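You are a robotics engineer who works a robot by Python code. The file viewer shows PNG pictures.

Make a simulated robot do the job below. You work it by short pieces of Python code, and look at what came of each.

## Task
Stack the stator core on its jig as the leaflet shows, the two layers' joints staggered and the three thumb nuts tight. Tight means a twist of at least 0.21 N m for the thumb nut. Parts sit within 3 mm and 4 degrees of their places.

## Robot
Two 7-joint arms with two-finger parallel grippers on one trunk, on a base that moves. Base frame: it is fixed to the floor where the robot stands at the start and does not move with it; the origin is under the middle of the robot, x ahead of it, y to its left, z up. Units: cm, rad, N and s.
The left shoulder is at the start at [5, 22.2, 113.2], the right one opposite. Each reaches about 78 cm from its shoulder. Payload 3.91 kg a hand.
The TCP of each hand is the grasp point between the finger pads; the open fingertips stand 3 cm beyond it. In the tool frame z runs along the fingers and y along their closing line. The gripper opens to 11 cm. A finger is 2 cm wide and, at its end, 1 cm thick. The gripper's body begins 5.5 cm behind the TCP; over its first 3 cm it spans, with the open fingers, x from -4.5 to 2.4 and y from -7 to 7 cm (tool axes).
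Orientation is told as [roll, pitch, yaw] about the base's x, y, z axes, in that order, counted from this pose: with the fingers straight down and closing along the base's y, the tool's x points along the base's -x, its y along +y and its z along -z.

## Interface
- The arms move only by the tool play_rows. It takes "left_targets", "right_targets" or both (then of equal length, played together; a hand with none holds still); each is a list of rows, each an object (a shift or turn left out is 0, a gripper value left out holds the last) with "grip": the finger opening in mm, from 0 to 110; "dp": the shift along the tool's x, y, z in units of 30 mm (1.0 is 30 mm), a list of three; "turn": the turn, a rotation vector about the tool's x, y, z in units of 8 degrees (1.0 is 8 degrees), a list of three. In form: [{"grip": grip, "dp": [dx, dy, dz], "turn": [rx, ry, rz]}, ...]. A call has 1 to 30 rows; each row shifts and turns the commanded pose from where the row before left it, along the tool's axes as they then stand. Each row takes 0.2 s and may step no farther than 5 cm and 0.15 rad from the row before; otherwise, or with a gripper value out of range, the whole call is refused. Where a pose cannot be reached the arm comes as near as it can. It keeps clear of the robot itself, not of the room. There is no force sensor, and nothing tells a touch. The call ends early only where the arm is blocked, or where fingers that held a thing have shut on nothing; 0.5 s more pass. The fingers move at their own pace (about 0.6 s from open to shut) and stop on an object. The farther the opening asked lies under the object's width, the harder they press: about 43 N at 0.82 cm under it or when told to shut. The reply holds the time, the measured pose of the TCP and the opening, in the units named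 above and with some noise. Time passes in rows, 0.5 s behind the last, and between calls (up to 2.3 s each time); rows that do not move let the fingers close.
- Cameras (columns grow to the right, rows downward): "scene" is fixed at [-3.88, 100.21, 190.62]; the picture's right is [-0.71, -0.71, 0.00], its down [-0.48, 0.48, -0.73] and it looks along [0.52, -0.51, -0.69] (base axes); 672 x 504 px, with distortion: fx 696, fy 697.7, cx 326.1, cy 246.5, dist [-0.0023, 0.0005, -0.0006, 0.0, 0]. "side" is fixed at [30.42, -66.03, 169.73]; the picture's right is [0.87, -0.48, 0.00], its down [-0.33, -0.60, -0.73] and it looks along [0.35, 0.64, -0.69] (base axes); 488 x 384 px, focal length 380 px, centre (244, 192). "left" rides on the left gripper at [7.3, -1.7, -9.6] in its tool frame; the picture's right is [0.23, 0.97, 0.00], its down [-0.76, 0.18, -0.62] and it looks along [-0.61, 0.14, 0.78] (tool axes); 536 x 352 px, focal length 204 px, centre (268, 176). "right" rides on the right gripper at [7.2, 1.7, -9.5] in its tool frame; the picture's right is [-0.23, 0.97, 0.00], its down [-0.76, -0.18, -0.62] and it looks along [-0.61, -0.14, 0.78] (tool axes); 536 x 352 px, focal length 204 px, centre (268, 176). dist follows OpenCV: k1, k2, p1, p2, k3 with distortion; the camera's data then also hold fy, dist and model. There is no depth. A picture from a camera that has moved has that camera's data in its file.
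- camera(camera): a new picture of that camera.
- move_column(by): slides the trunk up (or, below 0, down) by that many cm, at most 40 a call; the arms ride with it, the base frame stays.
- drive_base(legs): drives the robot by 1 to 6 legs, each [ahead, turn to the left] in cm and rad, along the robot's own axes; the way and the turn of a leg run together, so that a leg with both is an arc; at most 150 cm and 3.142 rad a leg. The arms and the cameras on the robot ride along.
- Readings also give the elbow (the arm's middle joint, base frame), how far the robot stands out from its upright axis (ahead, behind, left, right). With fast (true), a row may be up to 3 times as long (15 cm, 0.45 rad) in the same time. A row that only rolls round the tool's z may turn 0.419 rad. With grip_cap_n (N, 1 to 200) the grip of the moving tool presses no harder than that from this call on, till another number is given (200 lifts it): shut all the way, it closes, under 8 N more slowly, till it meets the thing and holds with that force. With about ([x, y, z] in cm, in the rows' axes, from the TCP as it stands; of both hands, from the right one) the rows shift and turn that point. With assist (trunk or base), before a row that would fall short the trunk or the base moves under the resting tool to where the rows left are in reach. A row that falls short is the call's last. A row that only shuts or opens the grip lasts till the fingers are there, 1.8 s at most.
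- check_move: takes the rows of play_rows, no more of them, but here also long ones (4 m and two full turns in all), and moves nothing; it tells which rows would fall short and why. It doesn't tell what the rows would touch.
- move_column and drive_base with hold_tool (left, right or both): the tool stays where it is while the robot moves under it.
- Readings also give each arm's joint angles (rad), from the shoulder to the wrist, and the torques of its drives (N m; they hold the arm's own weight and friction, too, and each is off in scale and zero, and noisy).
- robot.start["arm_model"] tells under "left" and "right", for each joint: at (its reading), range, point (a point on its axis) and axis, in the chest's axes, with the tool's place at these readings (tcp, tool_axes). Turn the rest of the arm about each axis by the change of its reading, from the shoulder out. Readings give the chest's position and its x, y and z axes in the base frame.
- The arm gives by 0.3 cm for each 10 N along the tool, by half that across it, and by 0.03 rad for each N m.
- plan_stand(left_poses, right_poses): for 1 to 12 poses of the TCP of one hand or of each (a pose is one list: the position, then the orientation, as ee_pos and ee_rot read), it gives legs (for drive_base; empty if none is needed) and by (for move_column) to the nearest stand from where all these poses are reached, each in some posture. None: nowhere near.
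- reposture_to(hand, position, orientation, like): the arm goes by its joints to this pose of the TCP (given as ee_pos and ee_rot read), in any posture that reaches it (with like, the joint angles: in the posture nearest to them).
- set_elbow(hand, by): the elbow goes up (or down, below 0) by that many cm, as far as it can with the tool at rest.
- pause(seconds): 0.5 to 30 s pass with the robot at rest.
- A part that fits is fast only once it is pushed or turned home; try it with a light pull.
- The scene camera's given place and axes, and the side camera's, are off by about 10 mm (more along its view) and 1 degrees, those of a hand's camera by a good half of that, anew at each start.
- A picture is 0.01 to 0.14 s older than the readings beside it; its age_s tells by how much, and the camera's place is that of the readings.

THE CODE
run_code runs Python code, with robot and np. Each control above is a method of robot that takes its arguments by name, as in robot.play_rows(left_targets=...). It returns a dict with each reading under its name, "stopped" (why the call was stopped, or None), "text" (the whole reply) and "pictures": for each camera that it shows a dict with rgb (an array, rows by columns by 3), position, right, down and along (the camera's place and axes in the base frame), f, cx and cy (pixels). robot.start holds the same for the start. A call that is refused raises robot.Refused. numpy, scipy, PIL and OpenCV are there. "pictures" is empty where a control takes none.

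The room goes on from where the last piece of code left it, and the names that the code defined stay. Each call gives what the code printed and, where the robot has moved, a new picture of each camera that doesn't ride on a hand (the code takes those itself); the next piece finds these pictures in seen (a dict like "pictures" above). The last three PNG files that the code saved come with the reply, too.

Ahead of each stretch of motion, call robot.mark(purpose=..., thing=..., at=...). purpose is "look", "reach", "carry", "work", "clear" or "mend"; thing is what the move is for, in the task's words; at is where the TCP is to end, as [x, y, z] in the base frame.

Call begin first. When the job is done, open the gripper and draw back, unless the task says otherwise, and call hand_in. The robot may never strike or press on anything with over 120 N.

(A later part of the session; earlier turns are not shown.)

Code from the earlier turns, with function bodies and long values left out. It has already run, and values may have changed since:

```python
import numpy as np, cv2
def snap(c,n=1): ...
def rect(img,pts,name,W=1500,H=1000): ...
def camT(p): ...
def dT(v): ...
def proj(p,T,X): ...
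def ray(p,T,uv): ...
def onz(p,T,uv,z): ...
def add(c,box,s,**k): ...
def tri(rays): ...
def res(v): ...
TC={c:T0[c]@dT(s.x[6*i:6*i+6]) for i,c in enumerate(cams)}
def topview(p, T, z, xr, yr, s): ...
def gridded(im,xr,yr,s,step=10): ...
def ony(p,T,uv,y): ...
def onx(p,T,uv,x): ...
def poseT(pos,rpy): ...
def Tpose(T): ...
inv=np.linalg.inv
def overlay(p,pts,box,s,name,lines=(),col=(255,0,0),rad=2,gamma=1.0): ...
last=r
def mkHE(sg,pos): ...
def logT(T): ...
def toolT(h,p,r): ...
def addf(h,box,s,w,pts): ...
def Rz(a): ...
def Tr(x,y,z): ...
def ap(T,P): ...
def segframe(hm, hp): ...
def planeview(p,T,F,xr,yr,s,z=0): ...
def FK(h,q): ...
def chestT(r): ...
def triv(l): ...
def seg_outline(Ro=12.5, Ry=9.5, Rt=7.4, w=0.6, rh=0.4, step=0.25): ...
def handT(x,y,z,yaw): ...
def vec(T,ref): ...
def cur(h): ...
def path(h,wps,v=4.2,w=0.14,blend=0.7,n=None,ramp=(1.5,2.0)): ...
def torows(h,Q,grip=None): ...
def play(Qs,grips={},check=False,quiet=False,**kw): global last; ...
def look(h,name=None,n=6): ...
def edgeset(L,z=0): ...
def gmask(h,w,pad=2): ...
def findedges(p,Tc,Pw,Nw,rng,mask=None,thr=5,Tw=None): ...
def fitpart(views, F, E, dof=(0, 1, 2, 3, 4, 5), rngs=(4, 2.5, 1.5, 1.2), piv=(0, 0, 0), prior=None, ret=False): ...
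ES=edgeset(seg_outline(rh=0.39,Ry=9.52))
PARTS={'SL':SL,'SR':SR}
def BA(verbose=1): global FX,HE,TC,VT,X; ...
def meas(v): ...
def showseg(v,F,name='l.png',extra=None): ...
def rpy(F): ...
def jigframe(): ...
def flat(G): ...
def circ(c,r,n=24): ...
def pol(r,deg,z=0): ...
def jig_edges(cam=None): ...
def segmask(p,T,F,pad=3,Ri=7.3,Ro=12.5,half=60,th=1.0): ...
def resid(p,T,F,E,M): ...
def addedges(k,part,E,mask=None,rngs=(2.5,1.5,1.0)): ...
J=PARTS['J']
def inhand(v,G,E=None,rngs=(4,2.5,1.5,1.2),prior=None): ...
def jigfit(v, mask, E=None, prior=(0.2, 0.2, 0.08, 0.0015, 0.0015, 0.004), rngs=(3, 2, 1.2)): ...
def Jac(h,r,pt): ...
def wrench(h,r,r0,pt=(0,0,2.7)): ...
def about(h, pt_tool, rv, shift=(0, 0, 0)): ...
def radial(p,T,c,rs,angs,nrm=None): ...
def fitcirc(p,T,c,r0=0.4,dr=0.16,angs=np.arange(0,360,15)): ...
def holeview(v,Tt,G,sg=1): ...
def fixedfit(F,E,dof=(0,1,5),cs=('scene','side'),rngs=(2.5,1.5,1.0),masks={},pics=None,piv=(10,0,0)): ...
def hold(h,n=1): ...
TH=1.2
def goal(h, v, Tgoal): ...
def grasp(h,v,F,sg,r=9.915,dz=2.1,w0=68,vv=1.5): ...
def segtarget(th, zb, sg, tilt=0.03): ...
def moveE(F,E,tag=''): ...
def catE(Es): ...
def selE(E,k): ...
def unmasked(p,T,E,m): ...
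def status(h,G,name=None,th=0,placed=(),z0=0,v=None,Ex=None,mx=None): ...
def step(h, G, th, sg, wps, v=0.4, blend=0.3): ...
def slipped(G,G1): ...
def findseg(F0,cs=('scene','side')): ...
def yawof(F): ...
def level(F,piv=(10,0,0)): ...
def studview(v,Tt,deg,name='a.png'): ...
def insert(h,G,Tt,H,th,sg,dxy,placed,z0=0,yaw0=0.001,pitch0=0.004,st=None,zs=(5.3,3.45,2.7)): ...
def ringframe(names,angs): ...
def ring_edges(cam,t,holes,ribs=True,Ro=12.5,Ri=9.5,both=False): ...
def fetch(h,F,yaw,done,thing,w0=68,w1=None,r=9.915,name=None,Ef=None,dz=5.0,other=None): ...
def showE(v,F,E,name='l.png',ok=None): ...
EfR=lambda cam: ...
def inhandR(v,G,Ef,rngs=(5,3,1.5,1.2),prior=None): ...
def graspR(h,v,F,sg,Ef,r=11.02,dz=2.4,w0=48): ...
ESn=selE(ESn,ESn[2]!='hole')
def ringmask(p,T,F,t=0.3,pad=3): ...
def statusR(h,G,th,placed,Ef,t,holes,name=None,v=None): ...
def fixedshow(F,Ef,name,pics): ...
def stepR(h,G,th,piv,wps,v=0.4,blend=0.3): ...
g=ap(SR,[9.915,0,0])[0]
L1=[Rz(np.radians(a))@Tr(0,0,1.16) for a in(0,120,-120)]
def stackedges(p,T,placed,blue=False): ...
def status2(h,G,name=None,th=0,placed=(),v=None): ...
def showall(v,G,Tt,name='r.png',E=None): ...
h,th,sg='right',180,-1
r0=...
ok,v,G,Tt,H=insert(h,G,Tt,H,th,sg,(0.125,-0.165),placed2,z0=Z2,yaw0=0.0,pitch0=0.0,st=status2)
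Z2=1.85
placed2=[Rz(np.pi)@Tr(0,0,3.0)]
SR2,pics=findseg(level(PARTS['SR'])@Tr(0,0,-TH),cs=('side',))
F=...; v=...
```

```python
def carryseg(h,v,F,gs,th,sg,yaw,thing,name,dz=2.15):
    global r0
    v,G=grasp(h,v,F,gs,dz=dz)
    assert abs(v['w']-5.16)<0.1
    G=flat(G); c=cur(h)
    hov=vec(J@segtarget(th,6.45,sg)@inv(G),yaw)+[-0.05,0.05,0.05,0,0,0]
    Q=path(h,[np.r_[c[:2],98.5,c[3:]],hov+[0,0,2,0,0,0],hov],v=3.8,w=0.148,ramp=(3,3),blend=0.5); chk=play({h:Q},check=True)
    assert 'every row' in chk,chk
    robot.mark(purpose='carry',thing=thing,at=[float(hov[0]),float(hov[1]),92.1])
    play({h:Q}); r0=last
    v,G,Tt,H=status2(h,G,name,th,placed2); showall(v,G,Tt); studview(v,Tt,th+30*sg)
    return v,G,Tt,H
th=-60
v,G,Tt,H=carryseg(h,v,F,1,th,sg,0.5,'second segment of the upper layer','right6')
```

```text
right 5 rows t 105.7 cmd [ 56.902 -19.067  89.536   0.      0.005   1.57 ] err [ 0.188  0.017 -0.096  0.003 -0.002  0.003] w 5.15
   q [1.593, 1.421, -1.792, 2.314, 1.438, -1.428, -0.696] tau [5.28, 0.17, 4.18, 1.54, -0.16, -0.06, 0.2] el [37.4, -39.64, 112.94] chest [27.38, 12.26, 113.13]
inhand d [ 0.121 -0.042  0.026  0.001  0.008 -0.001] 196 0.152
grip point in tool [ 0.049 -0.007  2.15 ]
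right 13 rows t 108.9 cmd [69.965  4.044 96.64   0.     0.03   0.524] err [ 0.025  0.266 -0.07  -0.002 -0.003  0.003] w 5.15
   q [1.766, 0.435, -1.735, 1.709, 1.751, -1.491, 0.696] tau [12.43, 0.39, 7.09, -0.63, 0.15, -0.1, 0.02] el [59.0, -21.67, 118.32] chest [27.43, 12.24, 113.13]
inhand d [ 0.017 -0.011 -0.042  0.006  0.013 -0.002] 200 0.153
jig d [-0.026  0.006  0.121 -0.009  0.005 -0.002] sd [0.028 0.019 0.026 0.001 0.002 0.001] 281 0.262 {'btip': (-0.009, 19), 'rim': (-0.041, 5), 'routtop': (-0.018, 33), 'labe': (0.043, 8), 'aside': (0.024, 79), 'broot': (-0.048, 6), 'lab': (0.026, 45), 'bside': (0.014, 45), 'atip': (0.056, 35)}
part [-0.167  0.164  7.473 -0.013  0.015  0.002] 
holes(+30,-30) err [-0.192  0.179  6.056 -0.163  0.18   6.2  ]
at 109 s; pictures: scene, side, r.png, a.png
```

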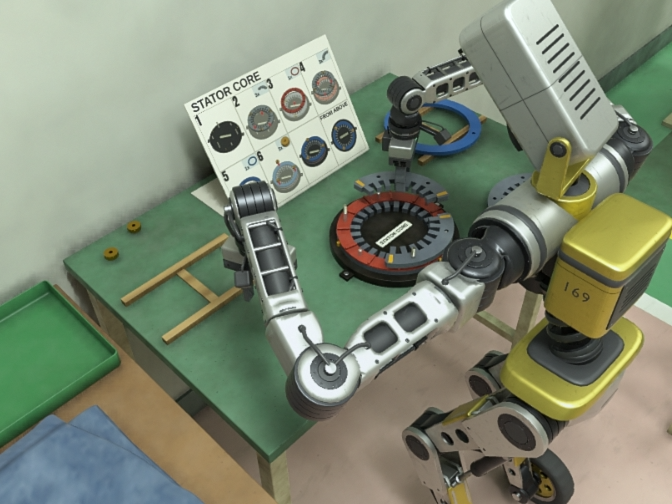

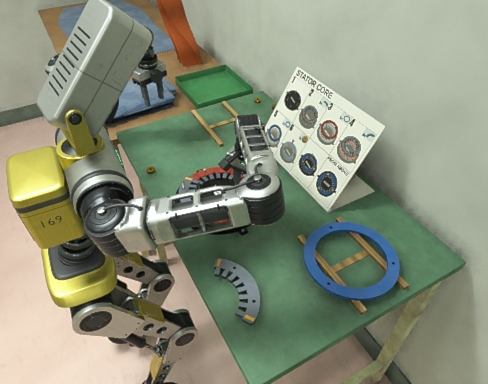

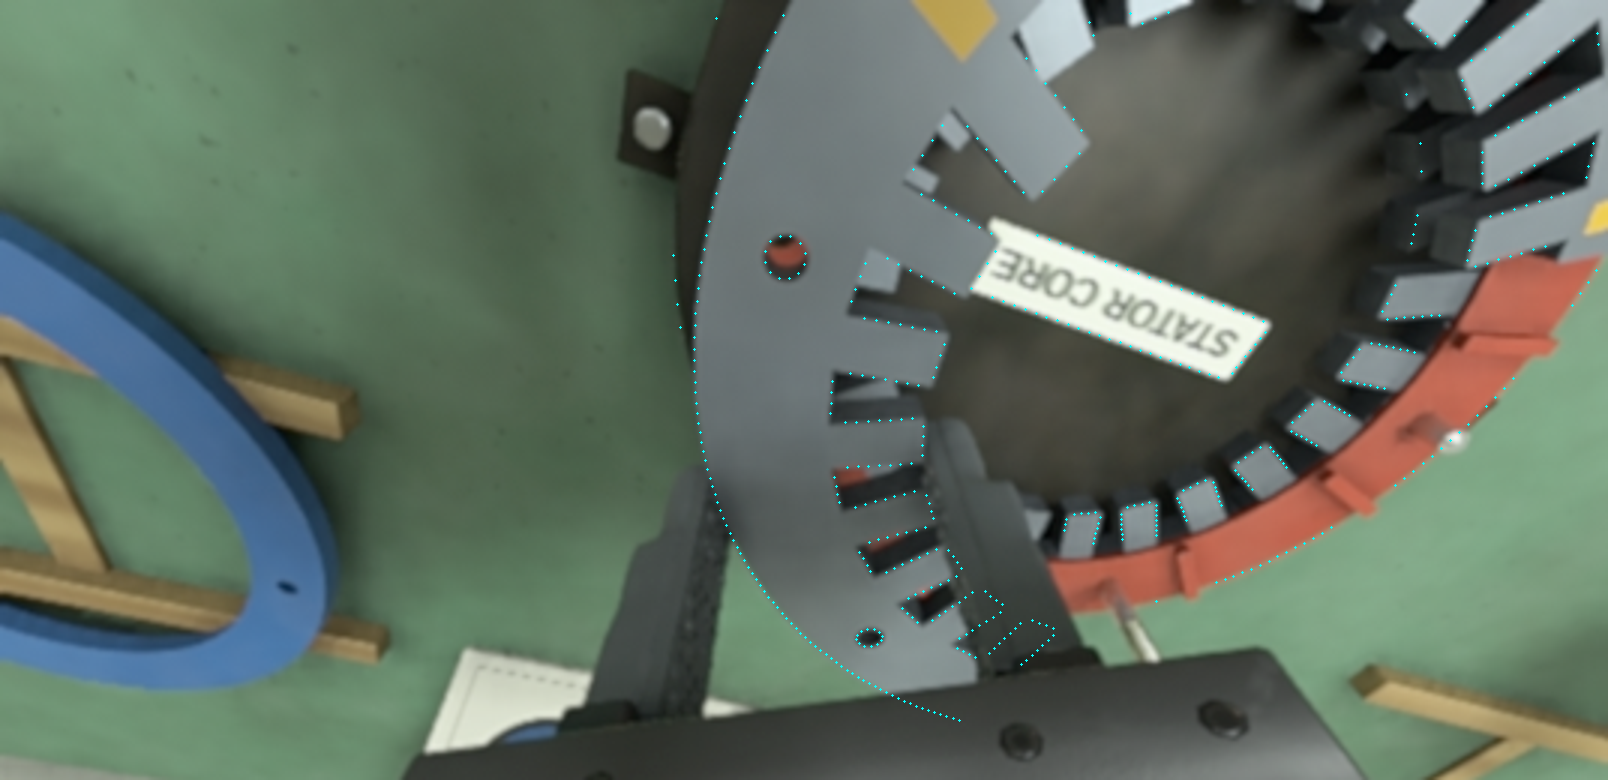

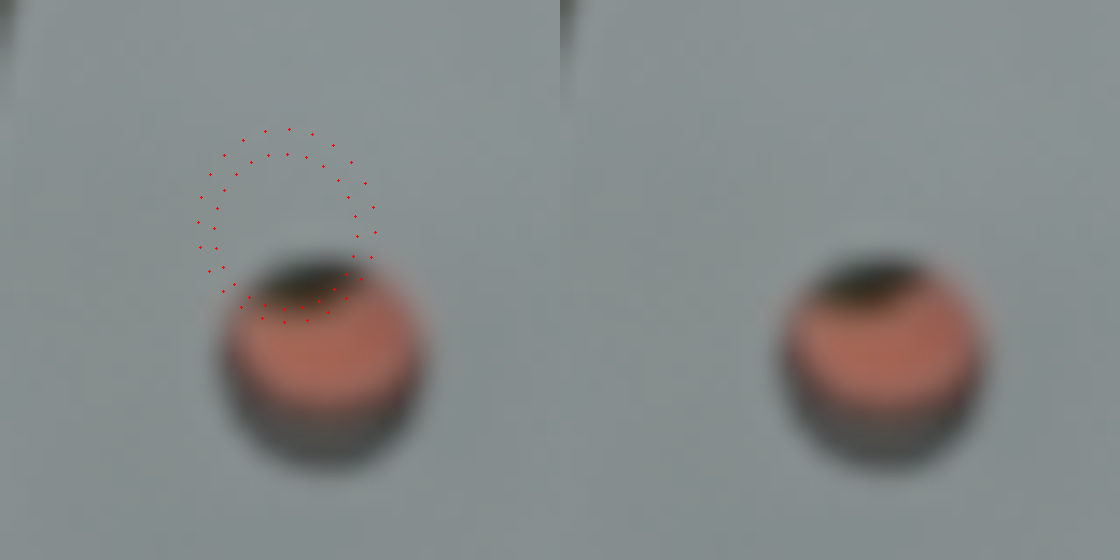

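```python
_se=stackedges
def stackedges(p,T,placed):
    E=_se(p,T,placed); k=np.ones(len(E[2]),bool); a=np.arctan2(E[0][:,1],E[0][:,0])
    for F in placed: k&=~((np.abs((a-yawof(F)+np.pi)%(2*np.pi)-np.pi)<np.radians(62))&np.isin(E[2],['aside','atip','routtop','rintop']))
    return selE(E,k)
for z in(2.9,3.0,3.1):
    print(z); v,G,Tt,H=status2(h,G,None,th,[Rz(np.pi)@Tr(0,0,z)],v=v)
pics={c:snap(c,6) for c in TC}; fixedshow(J@Tt@G,lambda c:ES,'b.png',pics)
Ff,If=fitpart([(pics['scene'],TC['scene'],None)],J@Tt@G,ES,dof=(0,1,5),piv=pol(11,-30),rngs=(1.5,1)); print(If['x'],If['mad'])
Ff,If=fitpart([(pics['scene'],TC['scene'],None)],J@placed2[0],ES,dof=(2,),piv=pol(11,0),rngs=(1.5,1)); print(If['x'],If['mad'])
```

```text
2.9
inhand d [-0. -0.  0.  0.  0.  0.] 201 0.148
jig d [ 0.066 -0.013  0.166 -0.01   0.015 -0.001] sd [0.017 0.019 0.029 0.002 0.001 0.001] 267 0.229 {'btip': (-0.011, 19), 'rim': (-0.083, 5), 'routtop': (-0.032, 30), 'labe': (0.005, 8), 'aside': (0.022, 79), 'broot': (-0.04, 5), 'lab': (0.02, 45), 'bside': (0.011, 46), 'atip': (0.053, 24)}
part [-0.221  0.128  7.389 -0.004  0.011  0.001] 
holes(+30,-30) err [-0.235  0.136  6.058 -0.222  0.136  6.103]
3.0
inhand d [-0.  0.  0. -0. -0.  0.] 201 0.148
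jig d [ 0.01  -0.015  0.097 -0.007  0.007 -0.001] sd [0.019 0.018 0.026 0.002 0.001 0.001] 274 0.253 {'btip': (-0.004, 19), 'rim': (-0.044, 5), 'routtop': (-0.025, 33), 'labe': (0.041, 8), 'aside': (0.028, 79), 'broot': (-0.034, 5), 'lab': (0.025, 45), 'bside': (0.01, 46), 'atip': (0.058, 28)}
part [-0.197  0.158  7.472 -0.012  0.013  0.001] 
holes(+30,-30) err [-0.213  0.162  6.087 -0.198  0.163  6.215]
3.1
inhand d [ 0.  0. -0.  0.  0. -0.] 201 0.148
jig d [-0.046 -0.035  0.032 -0.004  0.    -0.001] sd [0.015 0.015 0.021 0.001 0.001 0.001] 274 0.222 {'btip': (-0.001, 19), 'rim': (-0.018, 5), 'routtop': (-0.016, 32), 'labe': (0.079, 8), 'aside': (0.029, 80), 'broot': (-0.032, 5), 'lab': (0.026, 45), 'bside': (0.013, 46), 'atip': (0.023, 28)}
part [-0.188  0.197  7.546 -0.019  0.014  0.001] 
holes(+30,-30) err [-0.206  0.197  6.11  -0.189  0.199  6.324]
[ 0.245 -0.006  0.006] 0.13568697684691935
[0.24] 0.12655066135781862
at 109 s; pictures: b.png
```

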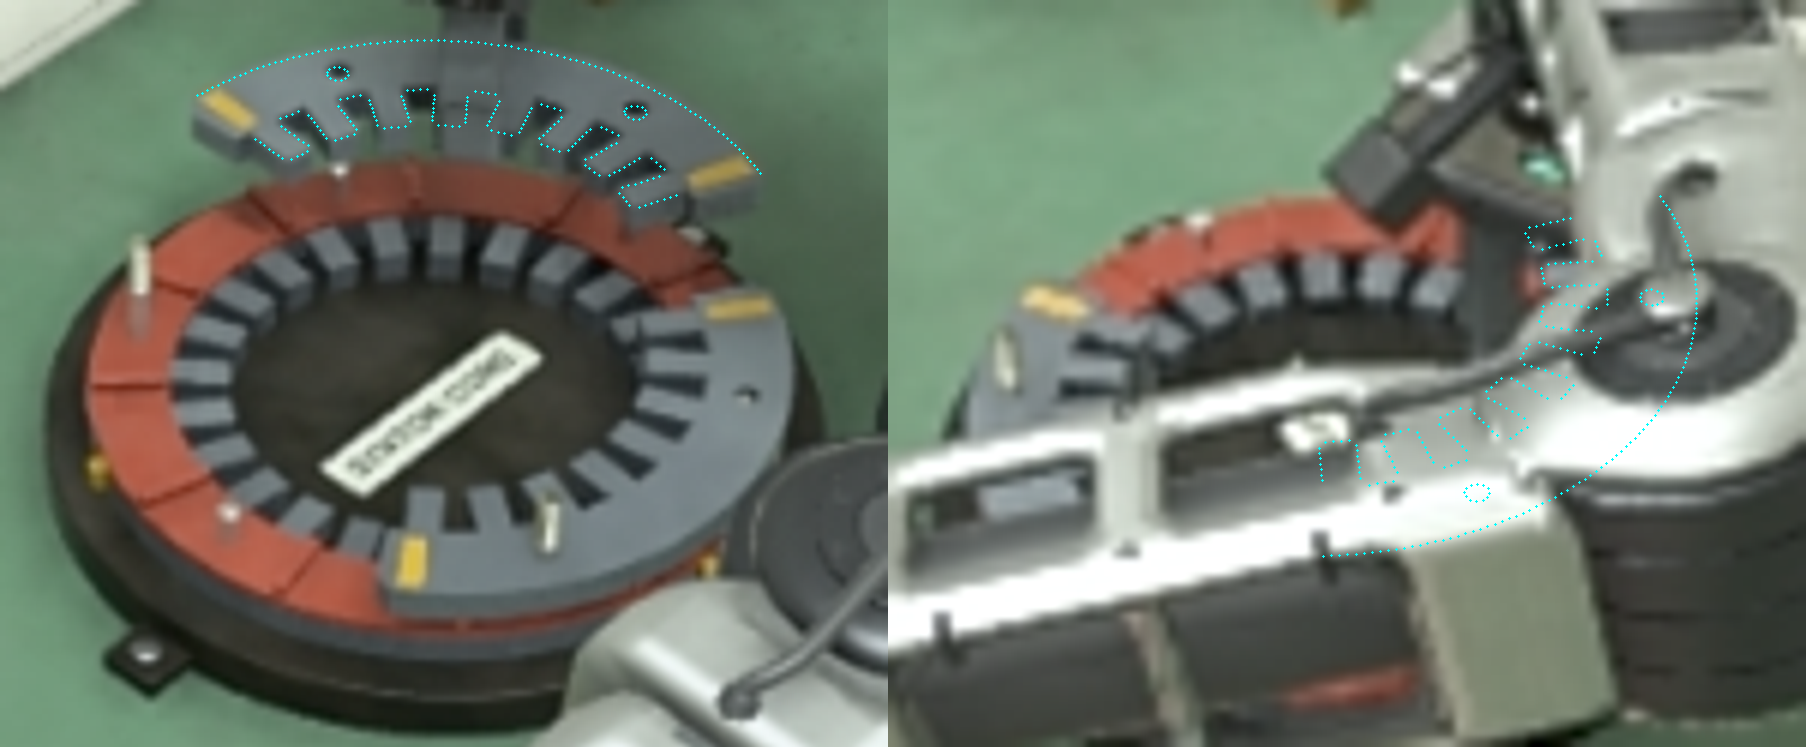

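```python
def stackedges(p,T,placed):
    E=jig_edges(T[:3,3]); E=selE(E,E[2]!='pin')
    for F in L1: E=unmasked(p,T,E,segmask(p,T,F,th=1.16))
    Et=selE(ESn,(ESn[2]=='side')|(ESn[2]=='tip'))
    E=catE([E]+[moveE(F,Et,'a') for F in L1])
    E=unmasked(p,T,E,segmask(p,T,Tr(0,0,1.6),Ri=9.55,half=180,th=0.45,pad=2))
    Er=ring_edges(T[:3,3]-[0,0,1.57],0.4,[],Ri=9.59); Er=selE(Er,(Er[2]=='outtop')|(Er[2]=='intop'))
    E=catE([E,moveE(Tr(0,0,1.57),Er,'r')])
    for F in placed: E=unmasked(p,T,E,segmask(p,T,F,th=TH))
    E=catE([E]+[moveE(F,ESn,'b') for F in placed])
    k=np.ones(len(E[2]),bool); a=np.arctan2(E[0][:,1],E[0][:,0])
    for F in placed: k&=~((np.abs((a-yawof(F)+np.pi)%(2*np.pi)-np.pi)<np.radians(62))&np.isin(E[2],['aside','atip','routtop','rintop']))
    return selE(E,k)
L1=[Rz(np.radians(a))@Tr(0,0,1.17) for a in(0,120,-120)]
placed2=[Rz(np.pi)@Tr(0,0,3.17)]; Z2=1.95
v,G,Tt,H=status2(h,G,None,th,placed2,v=v); studview(v,Tt,th+30*sg)
Ff,If=fitpart([(pics['scene'],TC['scene'],None)],J@Tt@G,ES,dof=(0,1,5),piv=pol(11,-30),rngs=(1.5,1)); print(If['x'],If['mad'])
```

```text
inhand d [-0. -0.  0. -0. -0. -0.] 201 0.148
jig d [-0.021  0.021  0.029 -0.008 -0.001  0.001] sd [0.018 0.021 0.022 0.002 0.001 0.001] 271 0.27 {'btip': (0.002, 19), 'rim': (-0.015, 5), 'routtop': (-0.063, 31), 'labe': (0.118, 8), 'aside': (0.036, 78), 'broot': (-0.031, 5), 'lab': (0.032, 45), 'bside': (0.012, 46), 'atip': (-0.019, 28)}
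part [-0.16   0.173  7.587 -0.018  0.017 -0.001] 
holes(+30,-30) err [-0.169  0.152  6.12  -0.176  0.154  6.322]
[0.229 0.039 0.01 ] 0.14942523453816722
at 109 s; pictures: a.png
```

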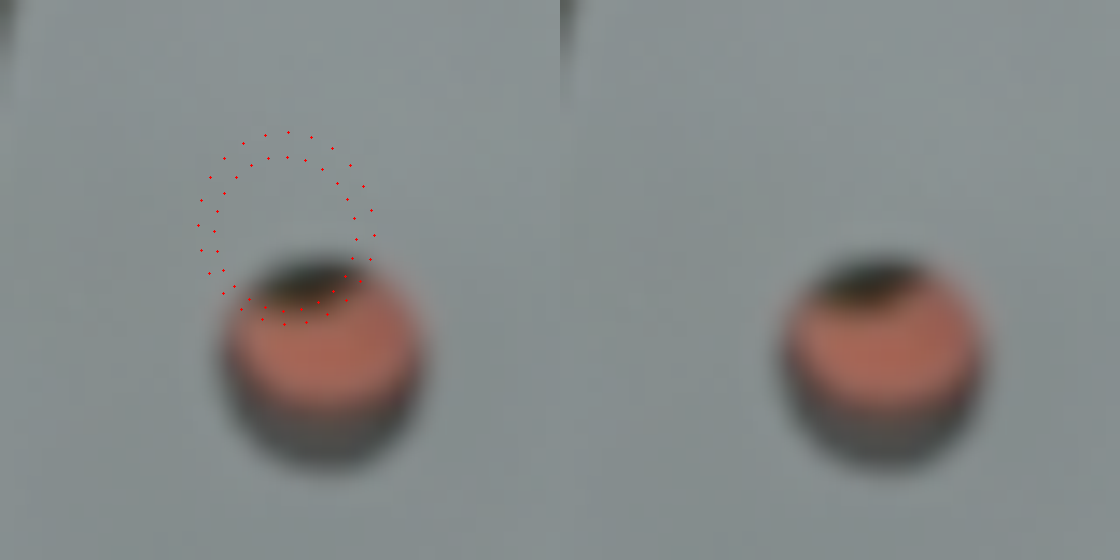

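```python
step(h,G,th,sg,[([0.13,-0.15,-0.3],[-0.006,-0.012,0])])
v,G,Tt,H=status2(h,G,None,th,placed2); studview(v,Tt,th+30*sg)
```

```text
right 3 rows t 109.7 cmd [69.898  3.892 96.311 -0.012  0.036  0.523] err [ 0.182  0.098 -0.061 -0.001  0.001  0.005] w 5.15
   q [1.761, 0.435, -1.742, 1.71, 1.744, -1.496, 0.698] tau [12.25, 1.12, 6.57, -0.64, -0.01, -0.03, 0.02] el [58.9, -21.68, 118.23] chest [27.43, 12.26, 113.13]
exerted [ 1.215 -0.697 -1.469]
inhand d [-0.007 -0.     0.013 -0.001 -0.001  0.   ] 200 0.158
jig d [ 0.048 -0.126  0.048 -0.002 -0.005 -0.   ] sd [0.019 0.016 0.025 0.002 0.001 0.001] 266 0.219 {'btip': (0.0, 22), 'rim': (0.02, 3), 'routtop': (-0.164, 27), 'labe': (0.104, 8), 'aside': (0.022, 79), 'lab': (0.026, 47), 'bside': (0.01, 46), 'atip': (0.002, 28)}
part [-0.029  0.035  7.132 -0.035  0.004  0.001] 
holes(+30,-30) err [-0.038  0.021  5.703 -0.024  0.028  6.093]
at 110 s; pictures: scene, side, a.png
```

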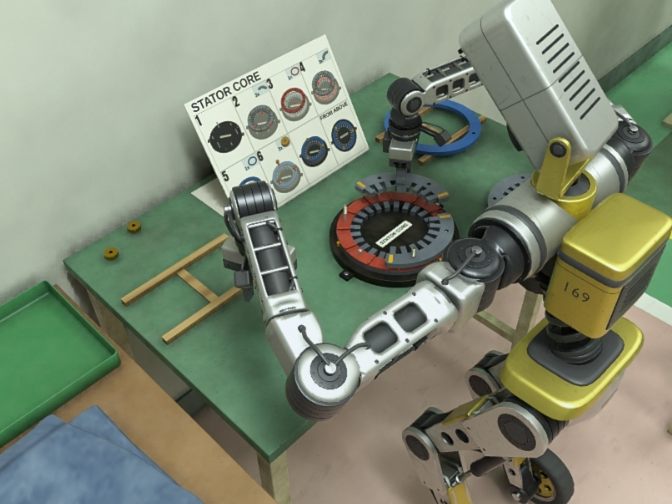

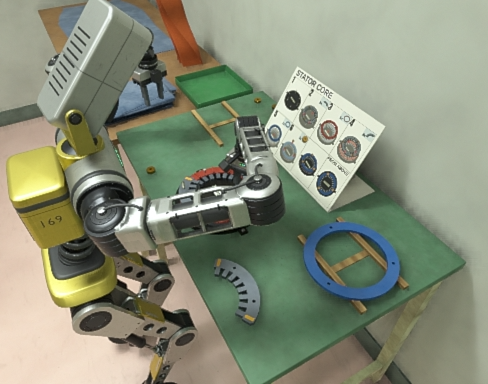

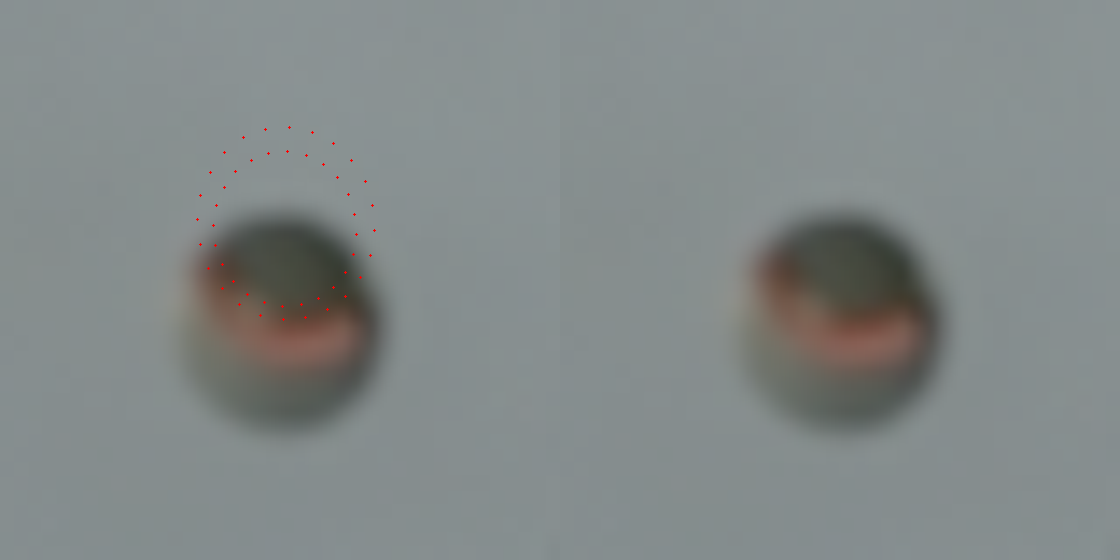

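```python
ok,v,G,Tt,H=insert(h,G,Tt,H,th,sg,(-0.06,-0.01),placed2,z0=Z2,yaw0=0.0,pitch0=0.003,st=status2); print(ok)
showall(v,G,Tt); pics={c:snap(c,6) for c in TC}; fixedshow(J@Tt@G,lambda c:ES,'b.png',pics)
```

```text
right 4 rows t 110.9 cmd [69.849  3.927 95.549 -0.013  0.031  0.522] err [ 0.081  0.083 -0.189 -0.002 -0.003  0.004] w 5.15
   q [1.747, 0.436, -1.749, 1.719, 1.723, -1.477, 0.705] tau [12.95, 0.77, 6.8, -0.24, 0.06, -0.1, 0.08] el [59.03, -21.86, 117.61] chest [27.42, 12.25, 113.13]
exerted [ 0.091 -1.706 -0.236]
inhand d [ 0.001 -0.003  0.004 -0.001  0.    -0.   ] 199 0.137
jig d [-0.104 -0.042  0.019 -0.009 -0.006 -0.003] sd [0.028 0.02  0.024 0.002 0.002 0.001] 258 0.28 {'btip': (-0.002, 22), 'rim': (-0.028, 5), 'routtop': (-0.104, 29), 'labe': (0.112, 8), 'aside': (0.024, 78), 'lab': (0.023, 49), 'bside': (0.008, 33), 'atip': (-0.017, 28)}
part [-0.009  0.018  6.33  -0.025  0.01   0.001] 
holes(+30,-30) err [-0.024  0.011  4.89  -0.008  0.015  5.17 ]
right 6 rows t 112.4 cmd [70.094  4.063 93.829 -0.013  0.031  0.521] err [ 0.006  0.047 -0.079 -0.002  0.001  0.003] w 5.15
   q [1.714, 0.428, -1.766, 1.707, 1.693, -1.454, 0.703] tau [12.66, 0.76, 6.85, -0.69, -0.28, 0.25, 0.07] el [59.08, -21.69, 116.71] chest [27.4, 12.23, 113.13]
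exerted [ 0.359  0.359 -1.585]
inhand d [ 0.004 -0.004  0.003 -0.003  0.    -0.001] 201 0.126
jig d [ 0.041  0.058  0.116 -0.016  0.    -0.005] sd [0.013 0.018 0.021 0.001 0.001 0.001] 203 0.21 {'btip': (0.006, 5), 'rim': (0.01, 5), 'routtop': (-0.029, 23), 'labe': (0.071, 16), 'aside': (0.018, 73), 'lab': (0.019, 50), 'atip': (-0.005, 25)}
part [ 0.054  0.056  4.603 -0.024  0.013  0.002] 
holes(+30,-30) err [0.031 0.061 3.144 0.059 0.064 3.408]
right 5 rows t 113.5 cmd [70.098  4.054 93.12  -0.013  0.031  0.52 ] err [ 0.092  0.076 -0.16  -0.002  0.001  0.006] w 5.15
   q [1.702, 0.428, -1.772, 1.709, 1.681, -1.443, 0.705] tau [12.71, 0.25, 6.94, -0.89, -0.21, 0.24, 0.08] el [59.05, -21.44, 116.46] chest [27.39, 12.23, 113.13]
exerted [-0.228  1.538 -1.348]
inhand d [ 0.001  0.002  0.001 -0.001 -0.002 -0.   ] 200 0.148
jig d [ 0.074 -0.023 -0.003 -0.003 -0.    -0.001] sd [0.01  0.013 0.018 0.001 0.001 0.001] 210 0.23 {'btip': (-0.069, 7), 'rim': (0.003, 7), 'routtop': (-0.146, 21), 'labe': (0.032, 16), 'aside': (0.015, 73), 'lab': (0.021, 50), 'bside': (0.003, 5), 'atip': (0.016, 25)}
part [-0.045  0.085  3.958 -0.031 -0.     0.   ] 
holes(+30,-30) err [-0.046  0.065  2.591 -0.044  0.071  2.933]
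right 4 rows t 114.5 cmd [69.855  3.914 92.336 -0.012  0.001  0.52 ] err [ 0.205  0.216  0.064  0.002 -0.001  0.005] w 5.15
   q [1.689, 0.449, -1.778, 1.744, 1.642, -1.407, 0.726] tau [12.34, 1.37, 6.56, 0.09, -0.19, -0.03, 0.13] el [59.04, -21.94, 115.78] chest [27.42, 12.26, 113.13]
exerted [ 0.504 -3.243 -1.536]
inhand d [ 0.001  0.002 -0.002 -0.    -0.    -0.   ] 199 0.159
jig d [ 0.074  0.022  0.041 -0.001 -0.    -0.001] sd [0.01  0.013 0.017 0.001 0.001 0.001] 208 0.221 {'btip': (-0.063, 6), 'rim': (0.013, 7), 'routtop': (-0.179, 19), 'labe': (0.026, 16), 'aside': (0.014, 72), 'lab': (0.021, 50), 'bside': (-0.0, 7), 'atip': (0.016, 25)}
part [-0.018  0.052  3.269 -0.     0.001 -0.002] 
holes(+30,-30) err [-0.01   0.036  2.057 -0.028  0.036  2.058]
True
at 115 s; pictures: scene, side, r.png, b.png
```

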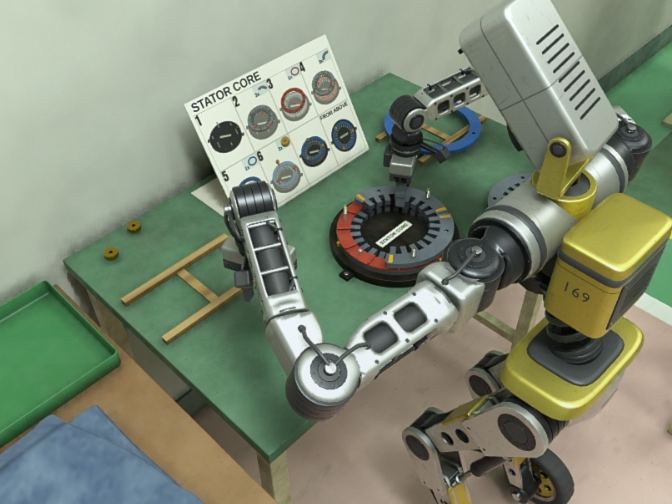

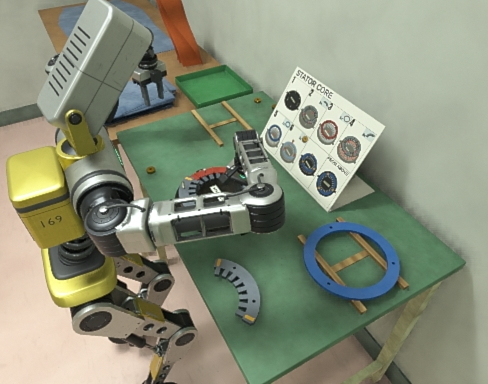

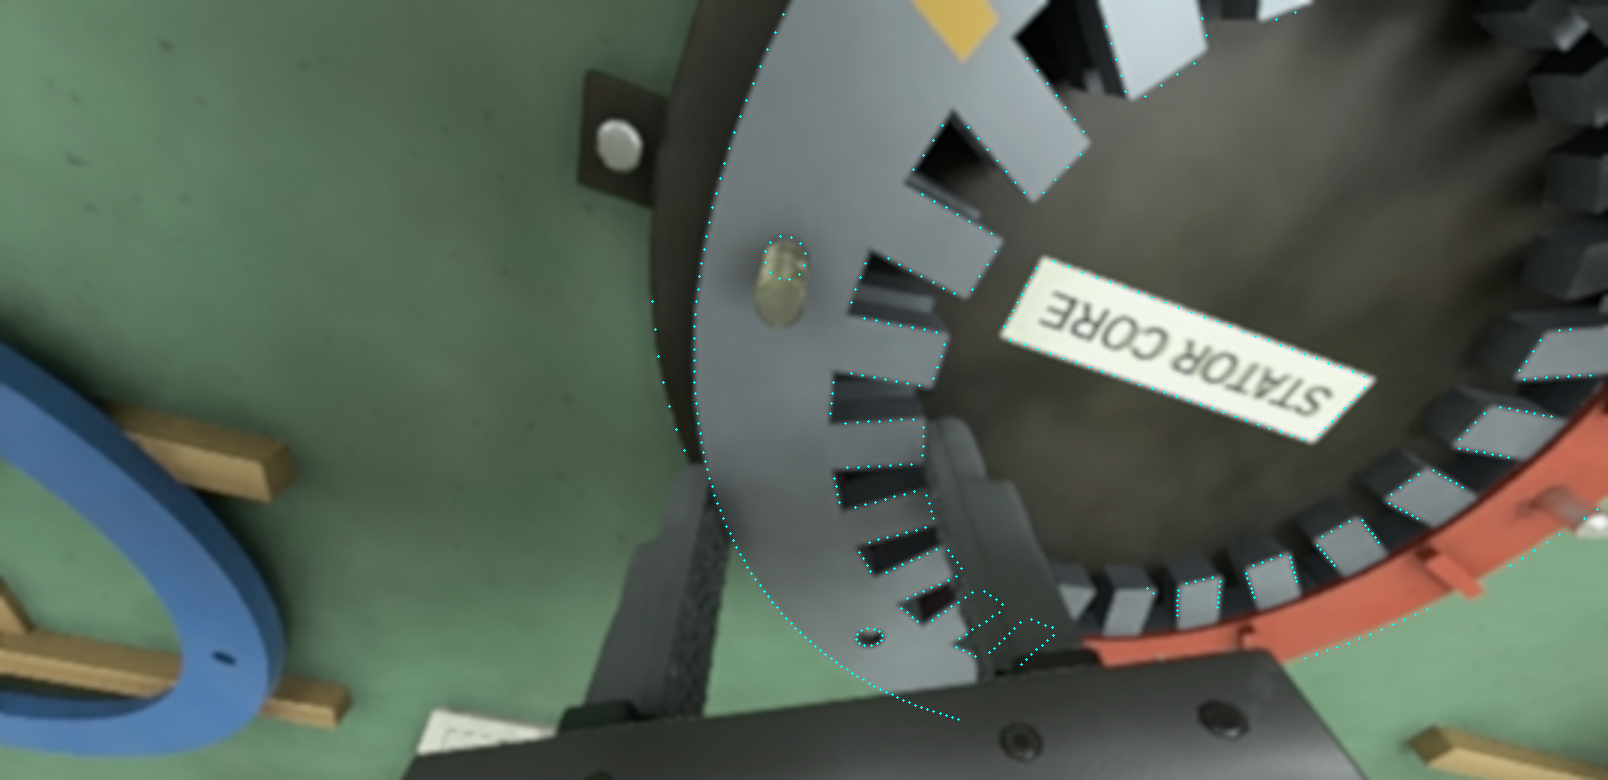

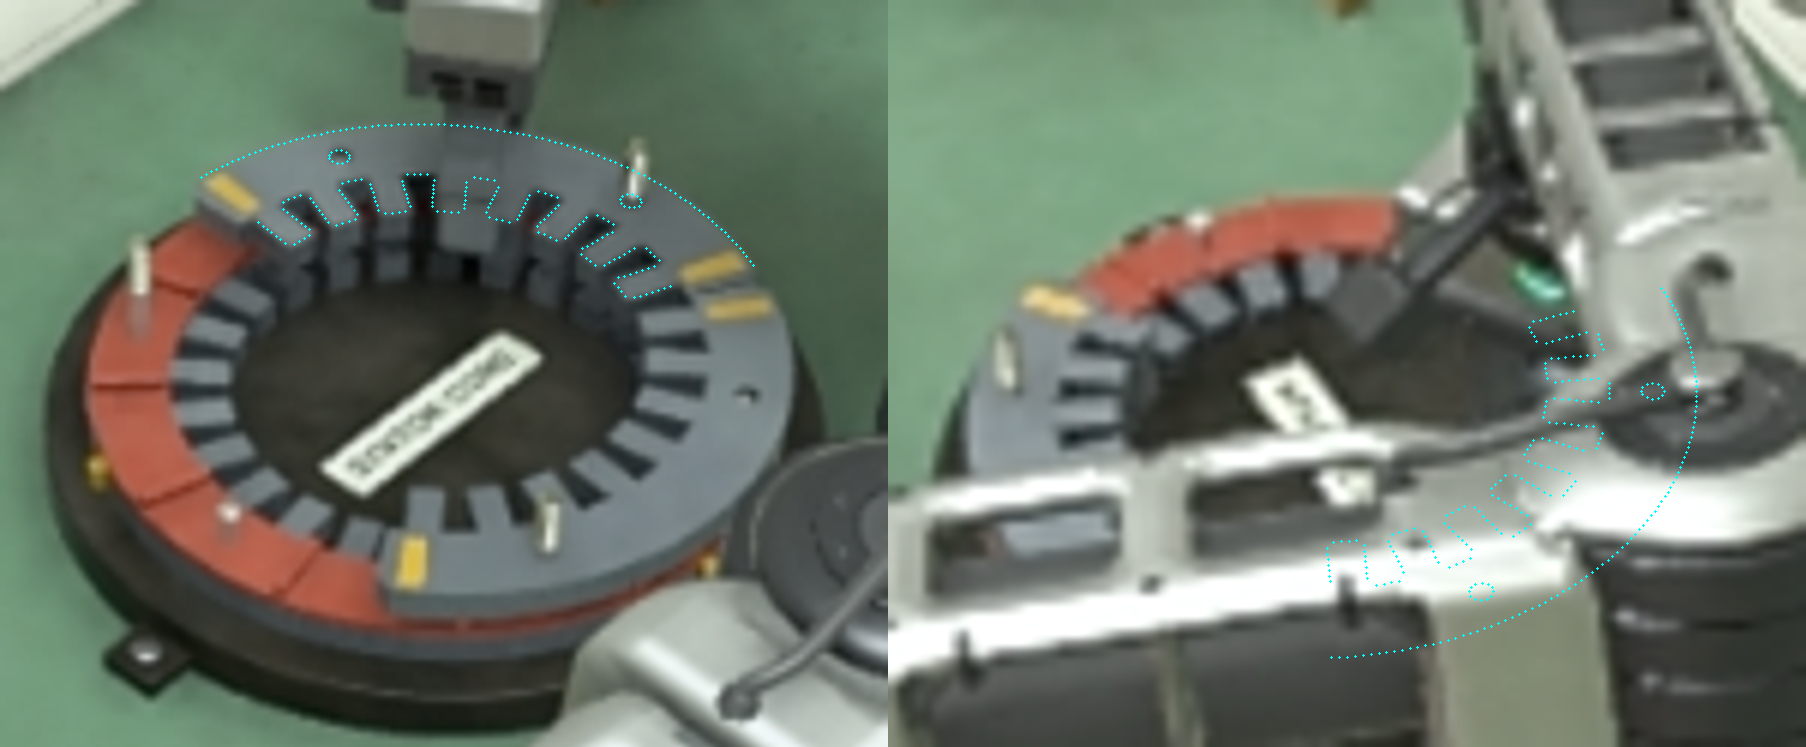

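```python
_se2=stackedges
def stackedges(p,T,placed):
    E=_se2(p,T,placed); return selE(E,~np.isin(E[2],['routtop','rintop']))
placed2=[Rz(np.radians(a))@Tr(0,0,3.18) for a in(180,-60)]
SR3,pics=findseg(level(SR2)@Tr(0,0,-TH),cs=('side',))
v,F,I=fetch('right',SR3,yawof(SR3)+np.pi/2,'second segment of the upper layer','third segment of the upper layer',name='right7')
showseg(v,F,'b.png')
assert np.abs(I['x'][:3]).max()<0.35 and I['mad']<0.25
th=60
v,G,Tt,H=carryseg(h,v,F,1,th,sg,2.6,'third segment of the upper layer','right8',dz=2.18)
```

```text
[ 46.854 -18.333  86.091   0.      0.     -0.035] 294 0.12422947347356633
right 13 rows t 118.3 cmd [ 56.863 -18.682  91.091   0.002   0.      1.536] err [ 0.077 -0.068 -0.201 -0.002 -0.003  0.   ] w 6.83
   q [1.649, 1.429, -1.789, 2.334, 1.484, -1.461, -0.654] tau [4.92, -0.68, 4.04, 0.99, -0.09, -0.03, 0.03] el [37.37, -39.48, 113.21] chest [27.38, 12.26, 113.14]
[-0.023 -0.032 -0.024  0.002 -0.002  0.003] 268 0.1286932905069656 {'tip': (0.019, 24), 'outer': (0.001, 90), 'side': (0.024, 96), 'hole': (0.004, 24), 'root': (-0.003, 28)}
right 5 rows t 120.2 cmd [ 56.696 -18.6    88.346   0.001   0.003   1.539] err [-0.016 -0.08  -0.136 -0.    -0.002  0.005] w 5.12
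   q [1.58, 1.41, -1.826, 2.321, 1.405, -1.393, -0.646] tau [5.38, 0.3, 4.22, 1.73, -0.19, -0.07, 0.18] el [37.64, -39.5, 112.68] chest [27.38, 12.25, 113.14]
inhand d [ 0.003 -0.109 -0.067 -0.     0.001 -0.002] 203 0.151
grip point in tool [ 0.085 -0.008  2.255]
right 18 rows t 124.3 cmd [69.685 21.224 96.744  0.     0.03   2.625] err [ 0.205  0.076 -0.074 -0.005 -0.001 -0.002] w 5.12
   q [1.689, -0.099, -1.639, 1.288, 1.677, -1.534, -1.267] tau [12.51, 1.84, 6.26, 0.1, -0.14, -0.14, 0.12] el [61.36, -6.2, 116.34] chest [27.5, 12.24, 113.28]
inhand d [ 0.013 -0.022 -0.03   0.     0.004 -0.004] 200 0.261
jig d [ 0.03  -0.024 -0.038  0.    -0.004  0.004] sd [0.015 0.014 0.017 0.001 0.001 0.001] 348 0.238 {'btip': (0.013, 50), 'rim': (0.016, 10), 'labe': (-0.006, 16), 'broot': (0.038, 22), 'bouter': (0.006, 58), 'bside': (0.014, 136), 'lab': (0.041, 50)}
part [ 0.186  0.113  7.426 -0.025  0.002 -0.011] 
holes(+30,-30) err [ 0.244 -0.009  6.071  0.123 -0.005  6.348]
at 124 s; pictures: scene, side, b.png, r.png, a.png
```

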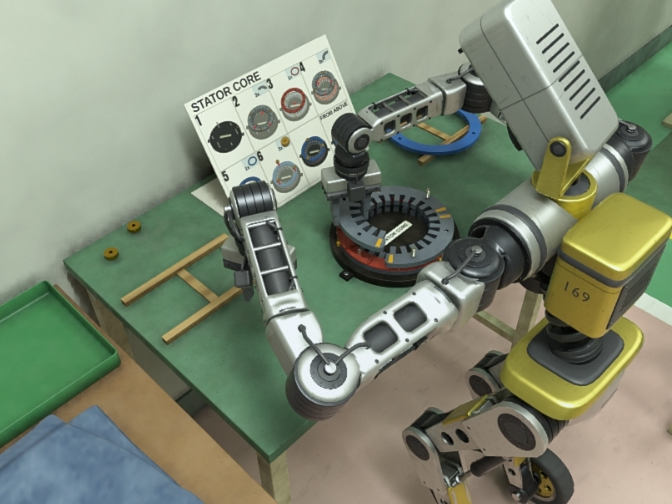

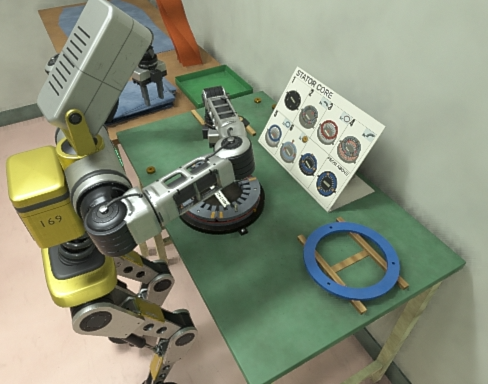

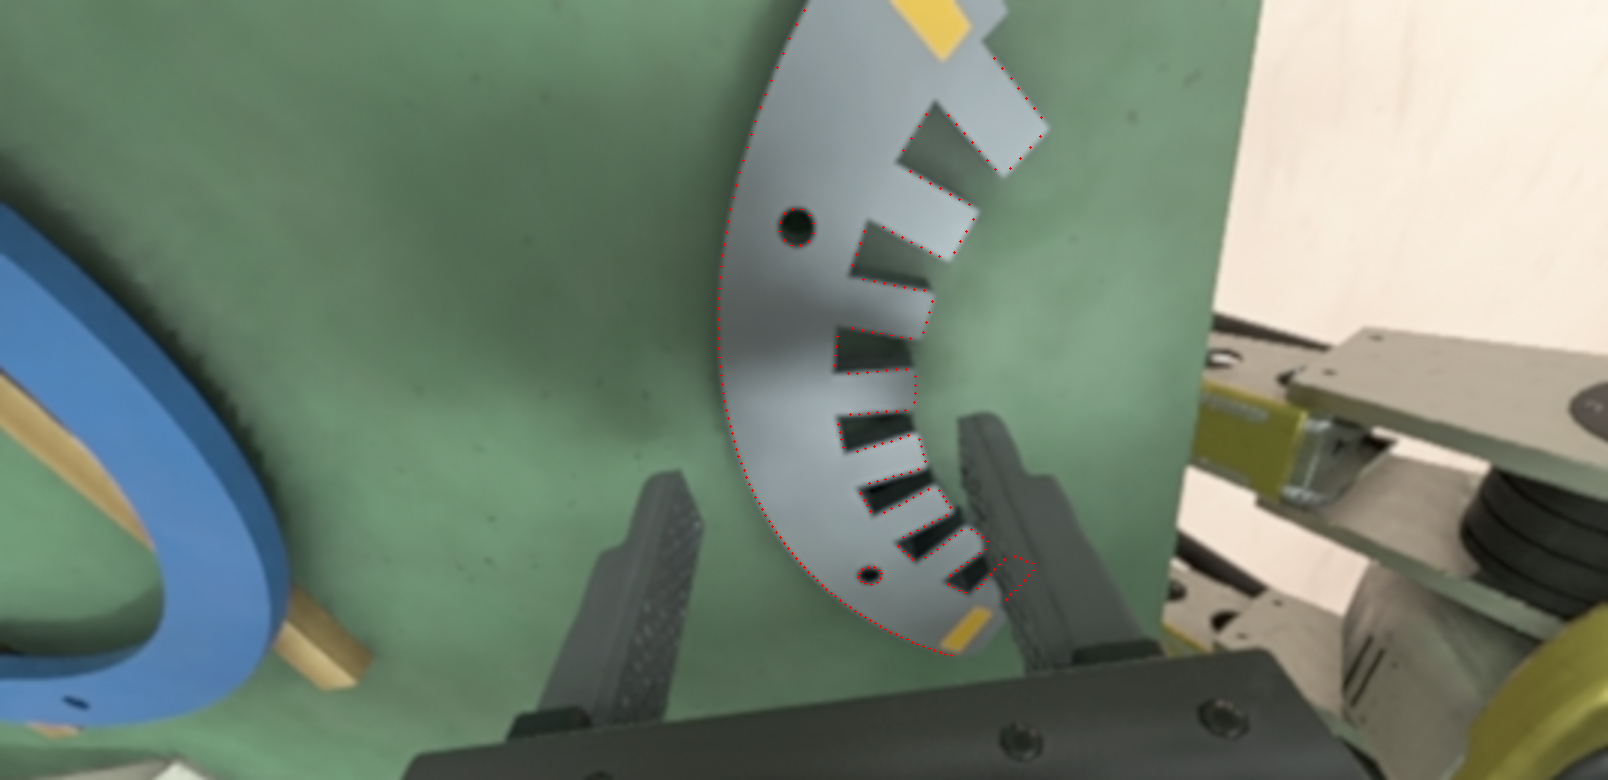

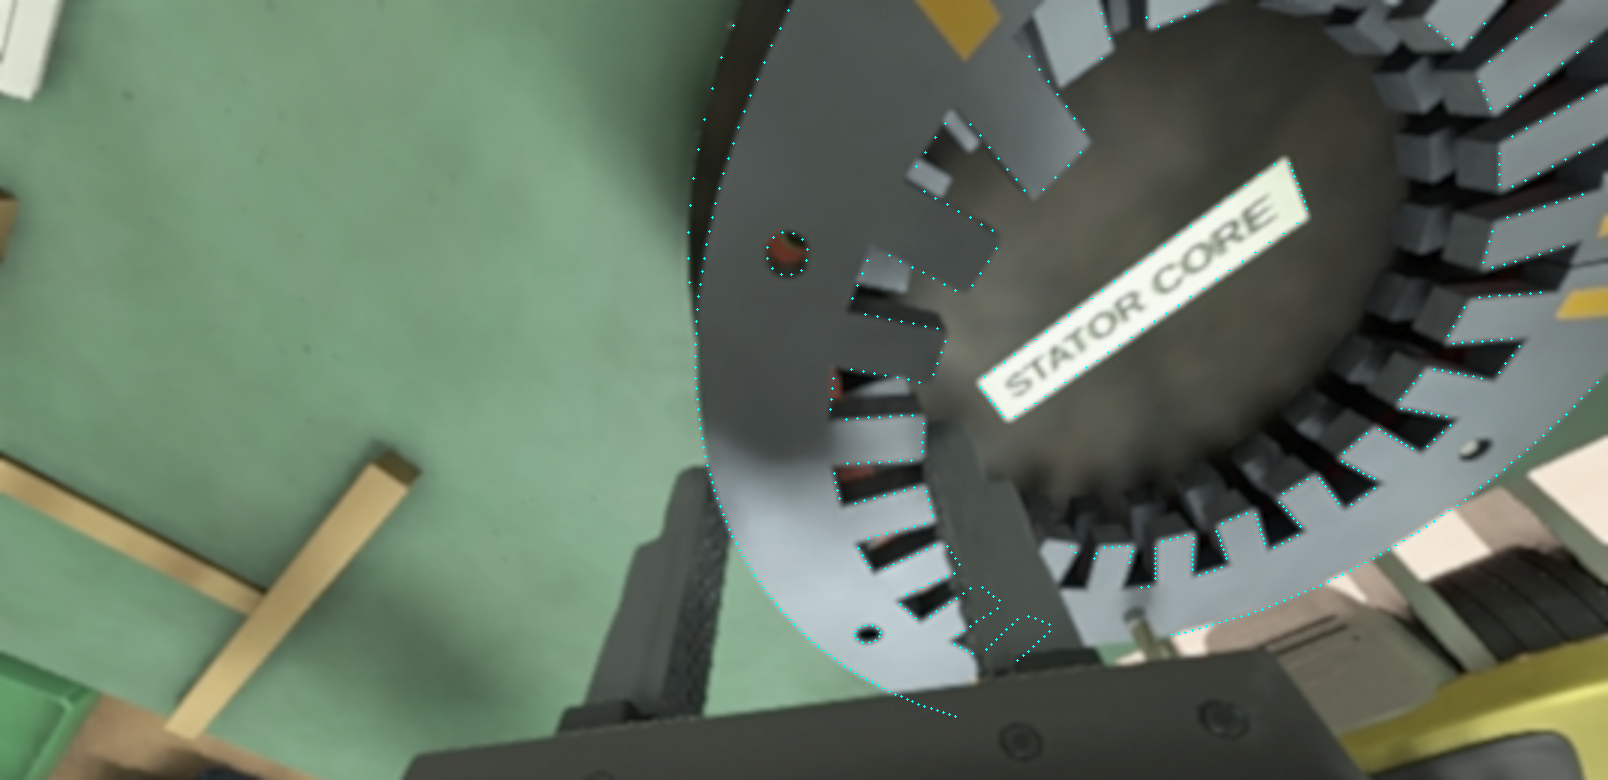

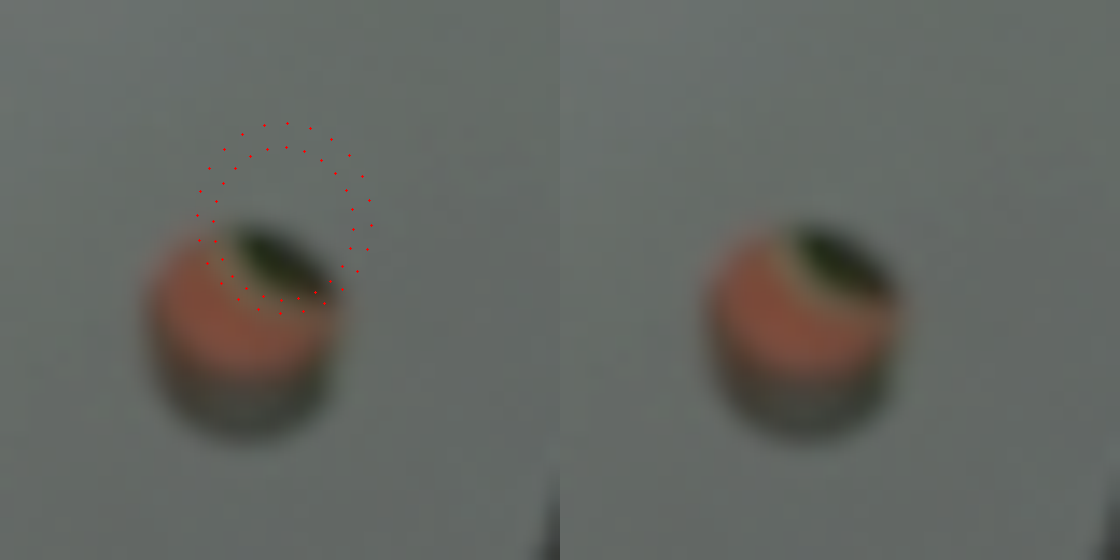

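```python
ok,v,G,Tt,H=insert(h,G,Tt,H,th,sg,(-0.19,0.01),placed2,z0=Z2,yaw0=-0.002,pitch0=0.0,st=status2); print(ok)
showall(v,G,Tt); pics={c:snap(c,6) for c in TC}; fixedshow(J@Tt@G,lambda c:ES,'b.png',pics)
```

```text
right 5 rows t 125.4 cmd [69.539 21.024 95.669 -0.001  0.035  2.634] err [ 0.171  0.286  0.021 -0.002  0.003 -0.002] w 5.12
   q [1.674, -0.094, -1.651, 1.309, 1.658, -1.52, -1.262] tau [12.64, 1.18, 6.41, 0.18, -0.14, -0.11, 0.1] el [61.15, -6.31, 116.16] chest [27.5, 12.25, 113.27]
exerted [0.937 0.726 0.303]
inhand d [ 0.005  0.014  0.    -0.001  0.001  0.001] 193 0.242
jig d [ 0.028  0.073  0.049  0.    -0.004  0.005] sd [0.012 0.012 0.015 0.001 0.001 0.001] 316 0.216 {'btip': (0.012, 45), 'rim': (0.012, 12), 'labe': (-0.015, 15), 'broot': (0.033, 20), 'bouter': (0.005, 43), 'bside': (0.012, 125), 'lab': (0.042, 50)}
part [-0.054  0.104  6.466 -0.035  0.003 -0.002] 
holes(+30,-30) err [-0.047  0.064  5.047 -0.065  0.07   5.427]
right 7 rows t 127.0 cmd [69.297 21.165 93.692 -0.001  0.035  2.634] err [ 0.293 -0.005 -0.002 -0.005  0.009  0.003] w 5.12
   q [1.649, -0.094, -1.682, 1.321, 1.632, -1.482, -1.253] tau [11.14, -0.19, 5.97, 0.9, 0.68, -0.38, 0.36] el [61.22, -6.1, 115.17] chest [27.54, 12.25, 113.24]
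exerted [ 0.067  3.96  -1.405]
inhand d [ 0.006 -0.008 -0.009  0.    -0.    -0.001] 194 0.205
jig d [-0.033 -0.009  0.009  0.002 -0.002  0.004] sd [0.011 0.017 0.017 0.002 0.001 0.001] 252 0.292 {'btip': (0.011, 39), 'rim': (0.006, 15), 'labe': (-0.024, 9), 'broot': (0.032, 16), 'bouter': (0.0, 32), 'bside': (0.018, 85), 'lab': (0.038, 50)}
part [-0.064  0.085  4.521 -0.045  0.001  0.002] 
holes(+30,-30) err [-0.076  0.072  3.069 -0.052  0.084  3.561]
right 5 rows t 128.2 cmd [69.308 21.18  92.831 -0.001  0.035  2.631] err [ 0.362 -0.04  -0.041 -0.005  0.007  0.   ] w 5.12
   q [1.632, -0.094, -1.693, 1.319, 1.62, -1.468, -1.25] tau [11.0, -0.9, 5.91, 1.21, 0.62, -0.36, 0.14] el [61.24, -6.33, 114.67] chest [27.53, 12.24, 113.24]
exerted [ 0.733  4.54  -1.778]
inhand d [ 0.004 -0.005 -0.001  0.002  0.002 -0.001] 193 0.182
jig d [ 0.083 -0.063  0.073  0.004 -0.001  0.   ] sd [0.01  0.009 0.016 0.001 0.001 0.001] 220 0.278 {'btip': (0.032, 30), 'rim': (0.011, 15), 'labe': (-0.046, 8), 'broot': (0.041, 12), 'bouter': (0.004, 30), 'bside': (0.015, 70), 'lab': (0.034, 49)}
part [-0.014  0.141  3.617 -0.042  0.002 -0.001] 
holes(+30,-30) err [-0.008  0.099  2.17  -0.022  0.108  2.63 ]
right 4 rows t 129.2 cmd [69.553 21.039 92.35  -0.002  0.005  2.631] err [ 0.137  0.151 -0.    -0.001  0.002 -0.001] w 5.12
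   q [1.611, -0.091, -1.686, 1.295, 1.634, -1.464, -1.276] tau [11.93, 0.95, 6.14, 0.57, 0.19, -0.29, -0.05] el [61.51, -6.41, 114.22] chest [27.52, 12.25, 113.24]
exerted [-0.094  1.231 -0.424]
inhand d [-0.014  0.012  0.03  -0.003 -0.009  0.003] 197 0.187
jig d [ 0.011  0.033  0.065  0.004 -0.001  0.001] sd [0.009 0.008 0.015 0.002 0.001 0.001] 210 0.253 {'btip': (0.035, 27), 'rim': (0.011, 14), 'labe': (-0.049, 8), 'broot': (0.042, 12), 'bouter': (0.017, 29), 'bside': (0.012, 65), 'lab': (0.034, 49)}
part [-0.029  0.122  3.082 -0.01  -0.003 -0.   ] 
holes(+30,-30) err [-0.026  0.113  1.853 -0.03   0.113  1.967]
True
at 129 s; pictures: scene, side, r.png, b.png
```

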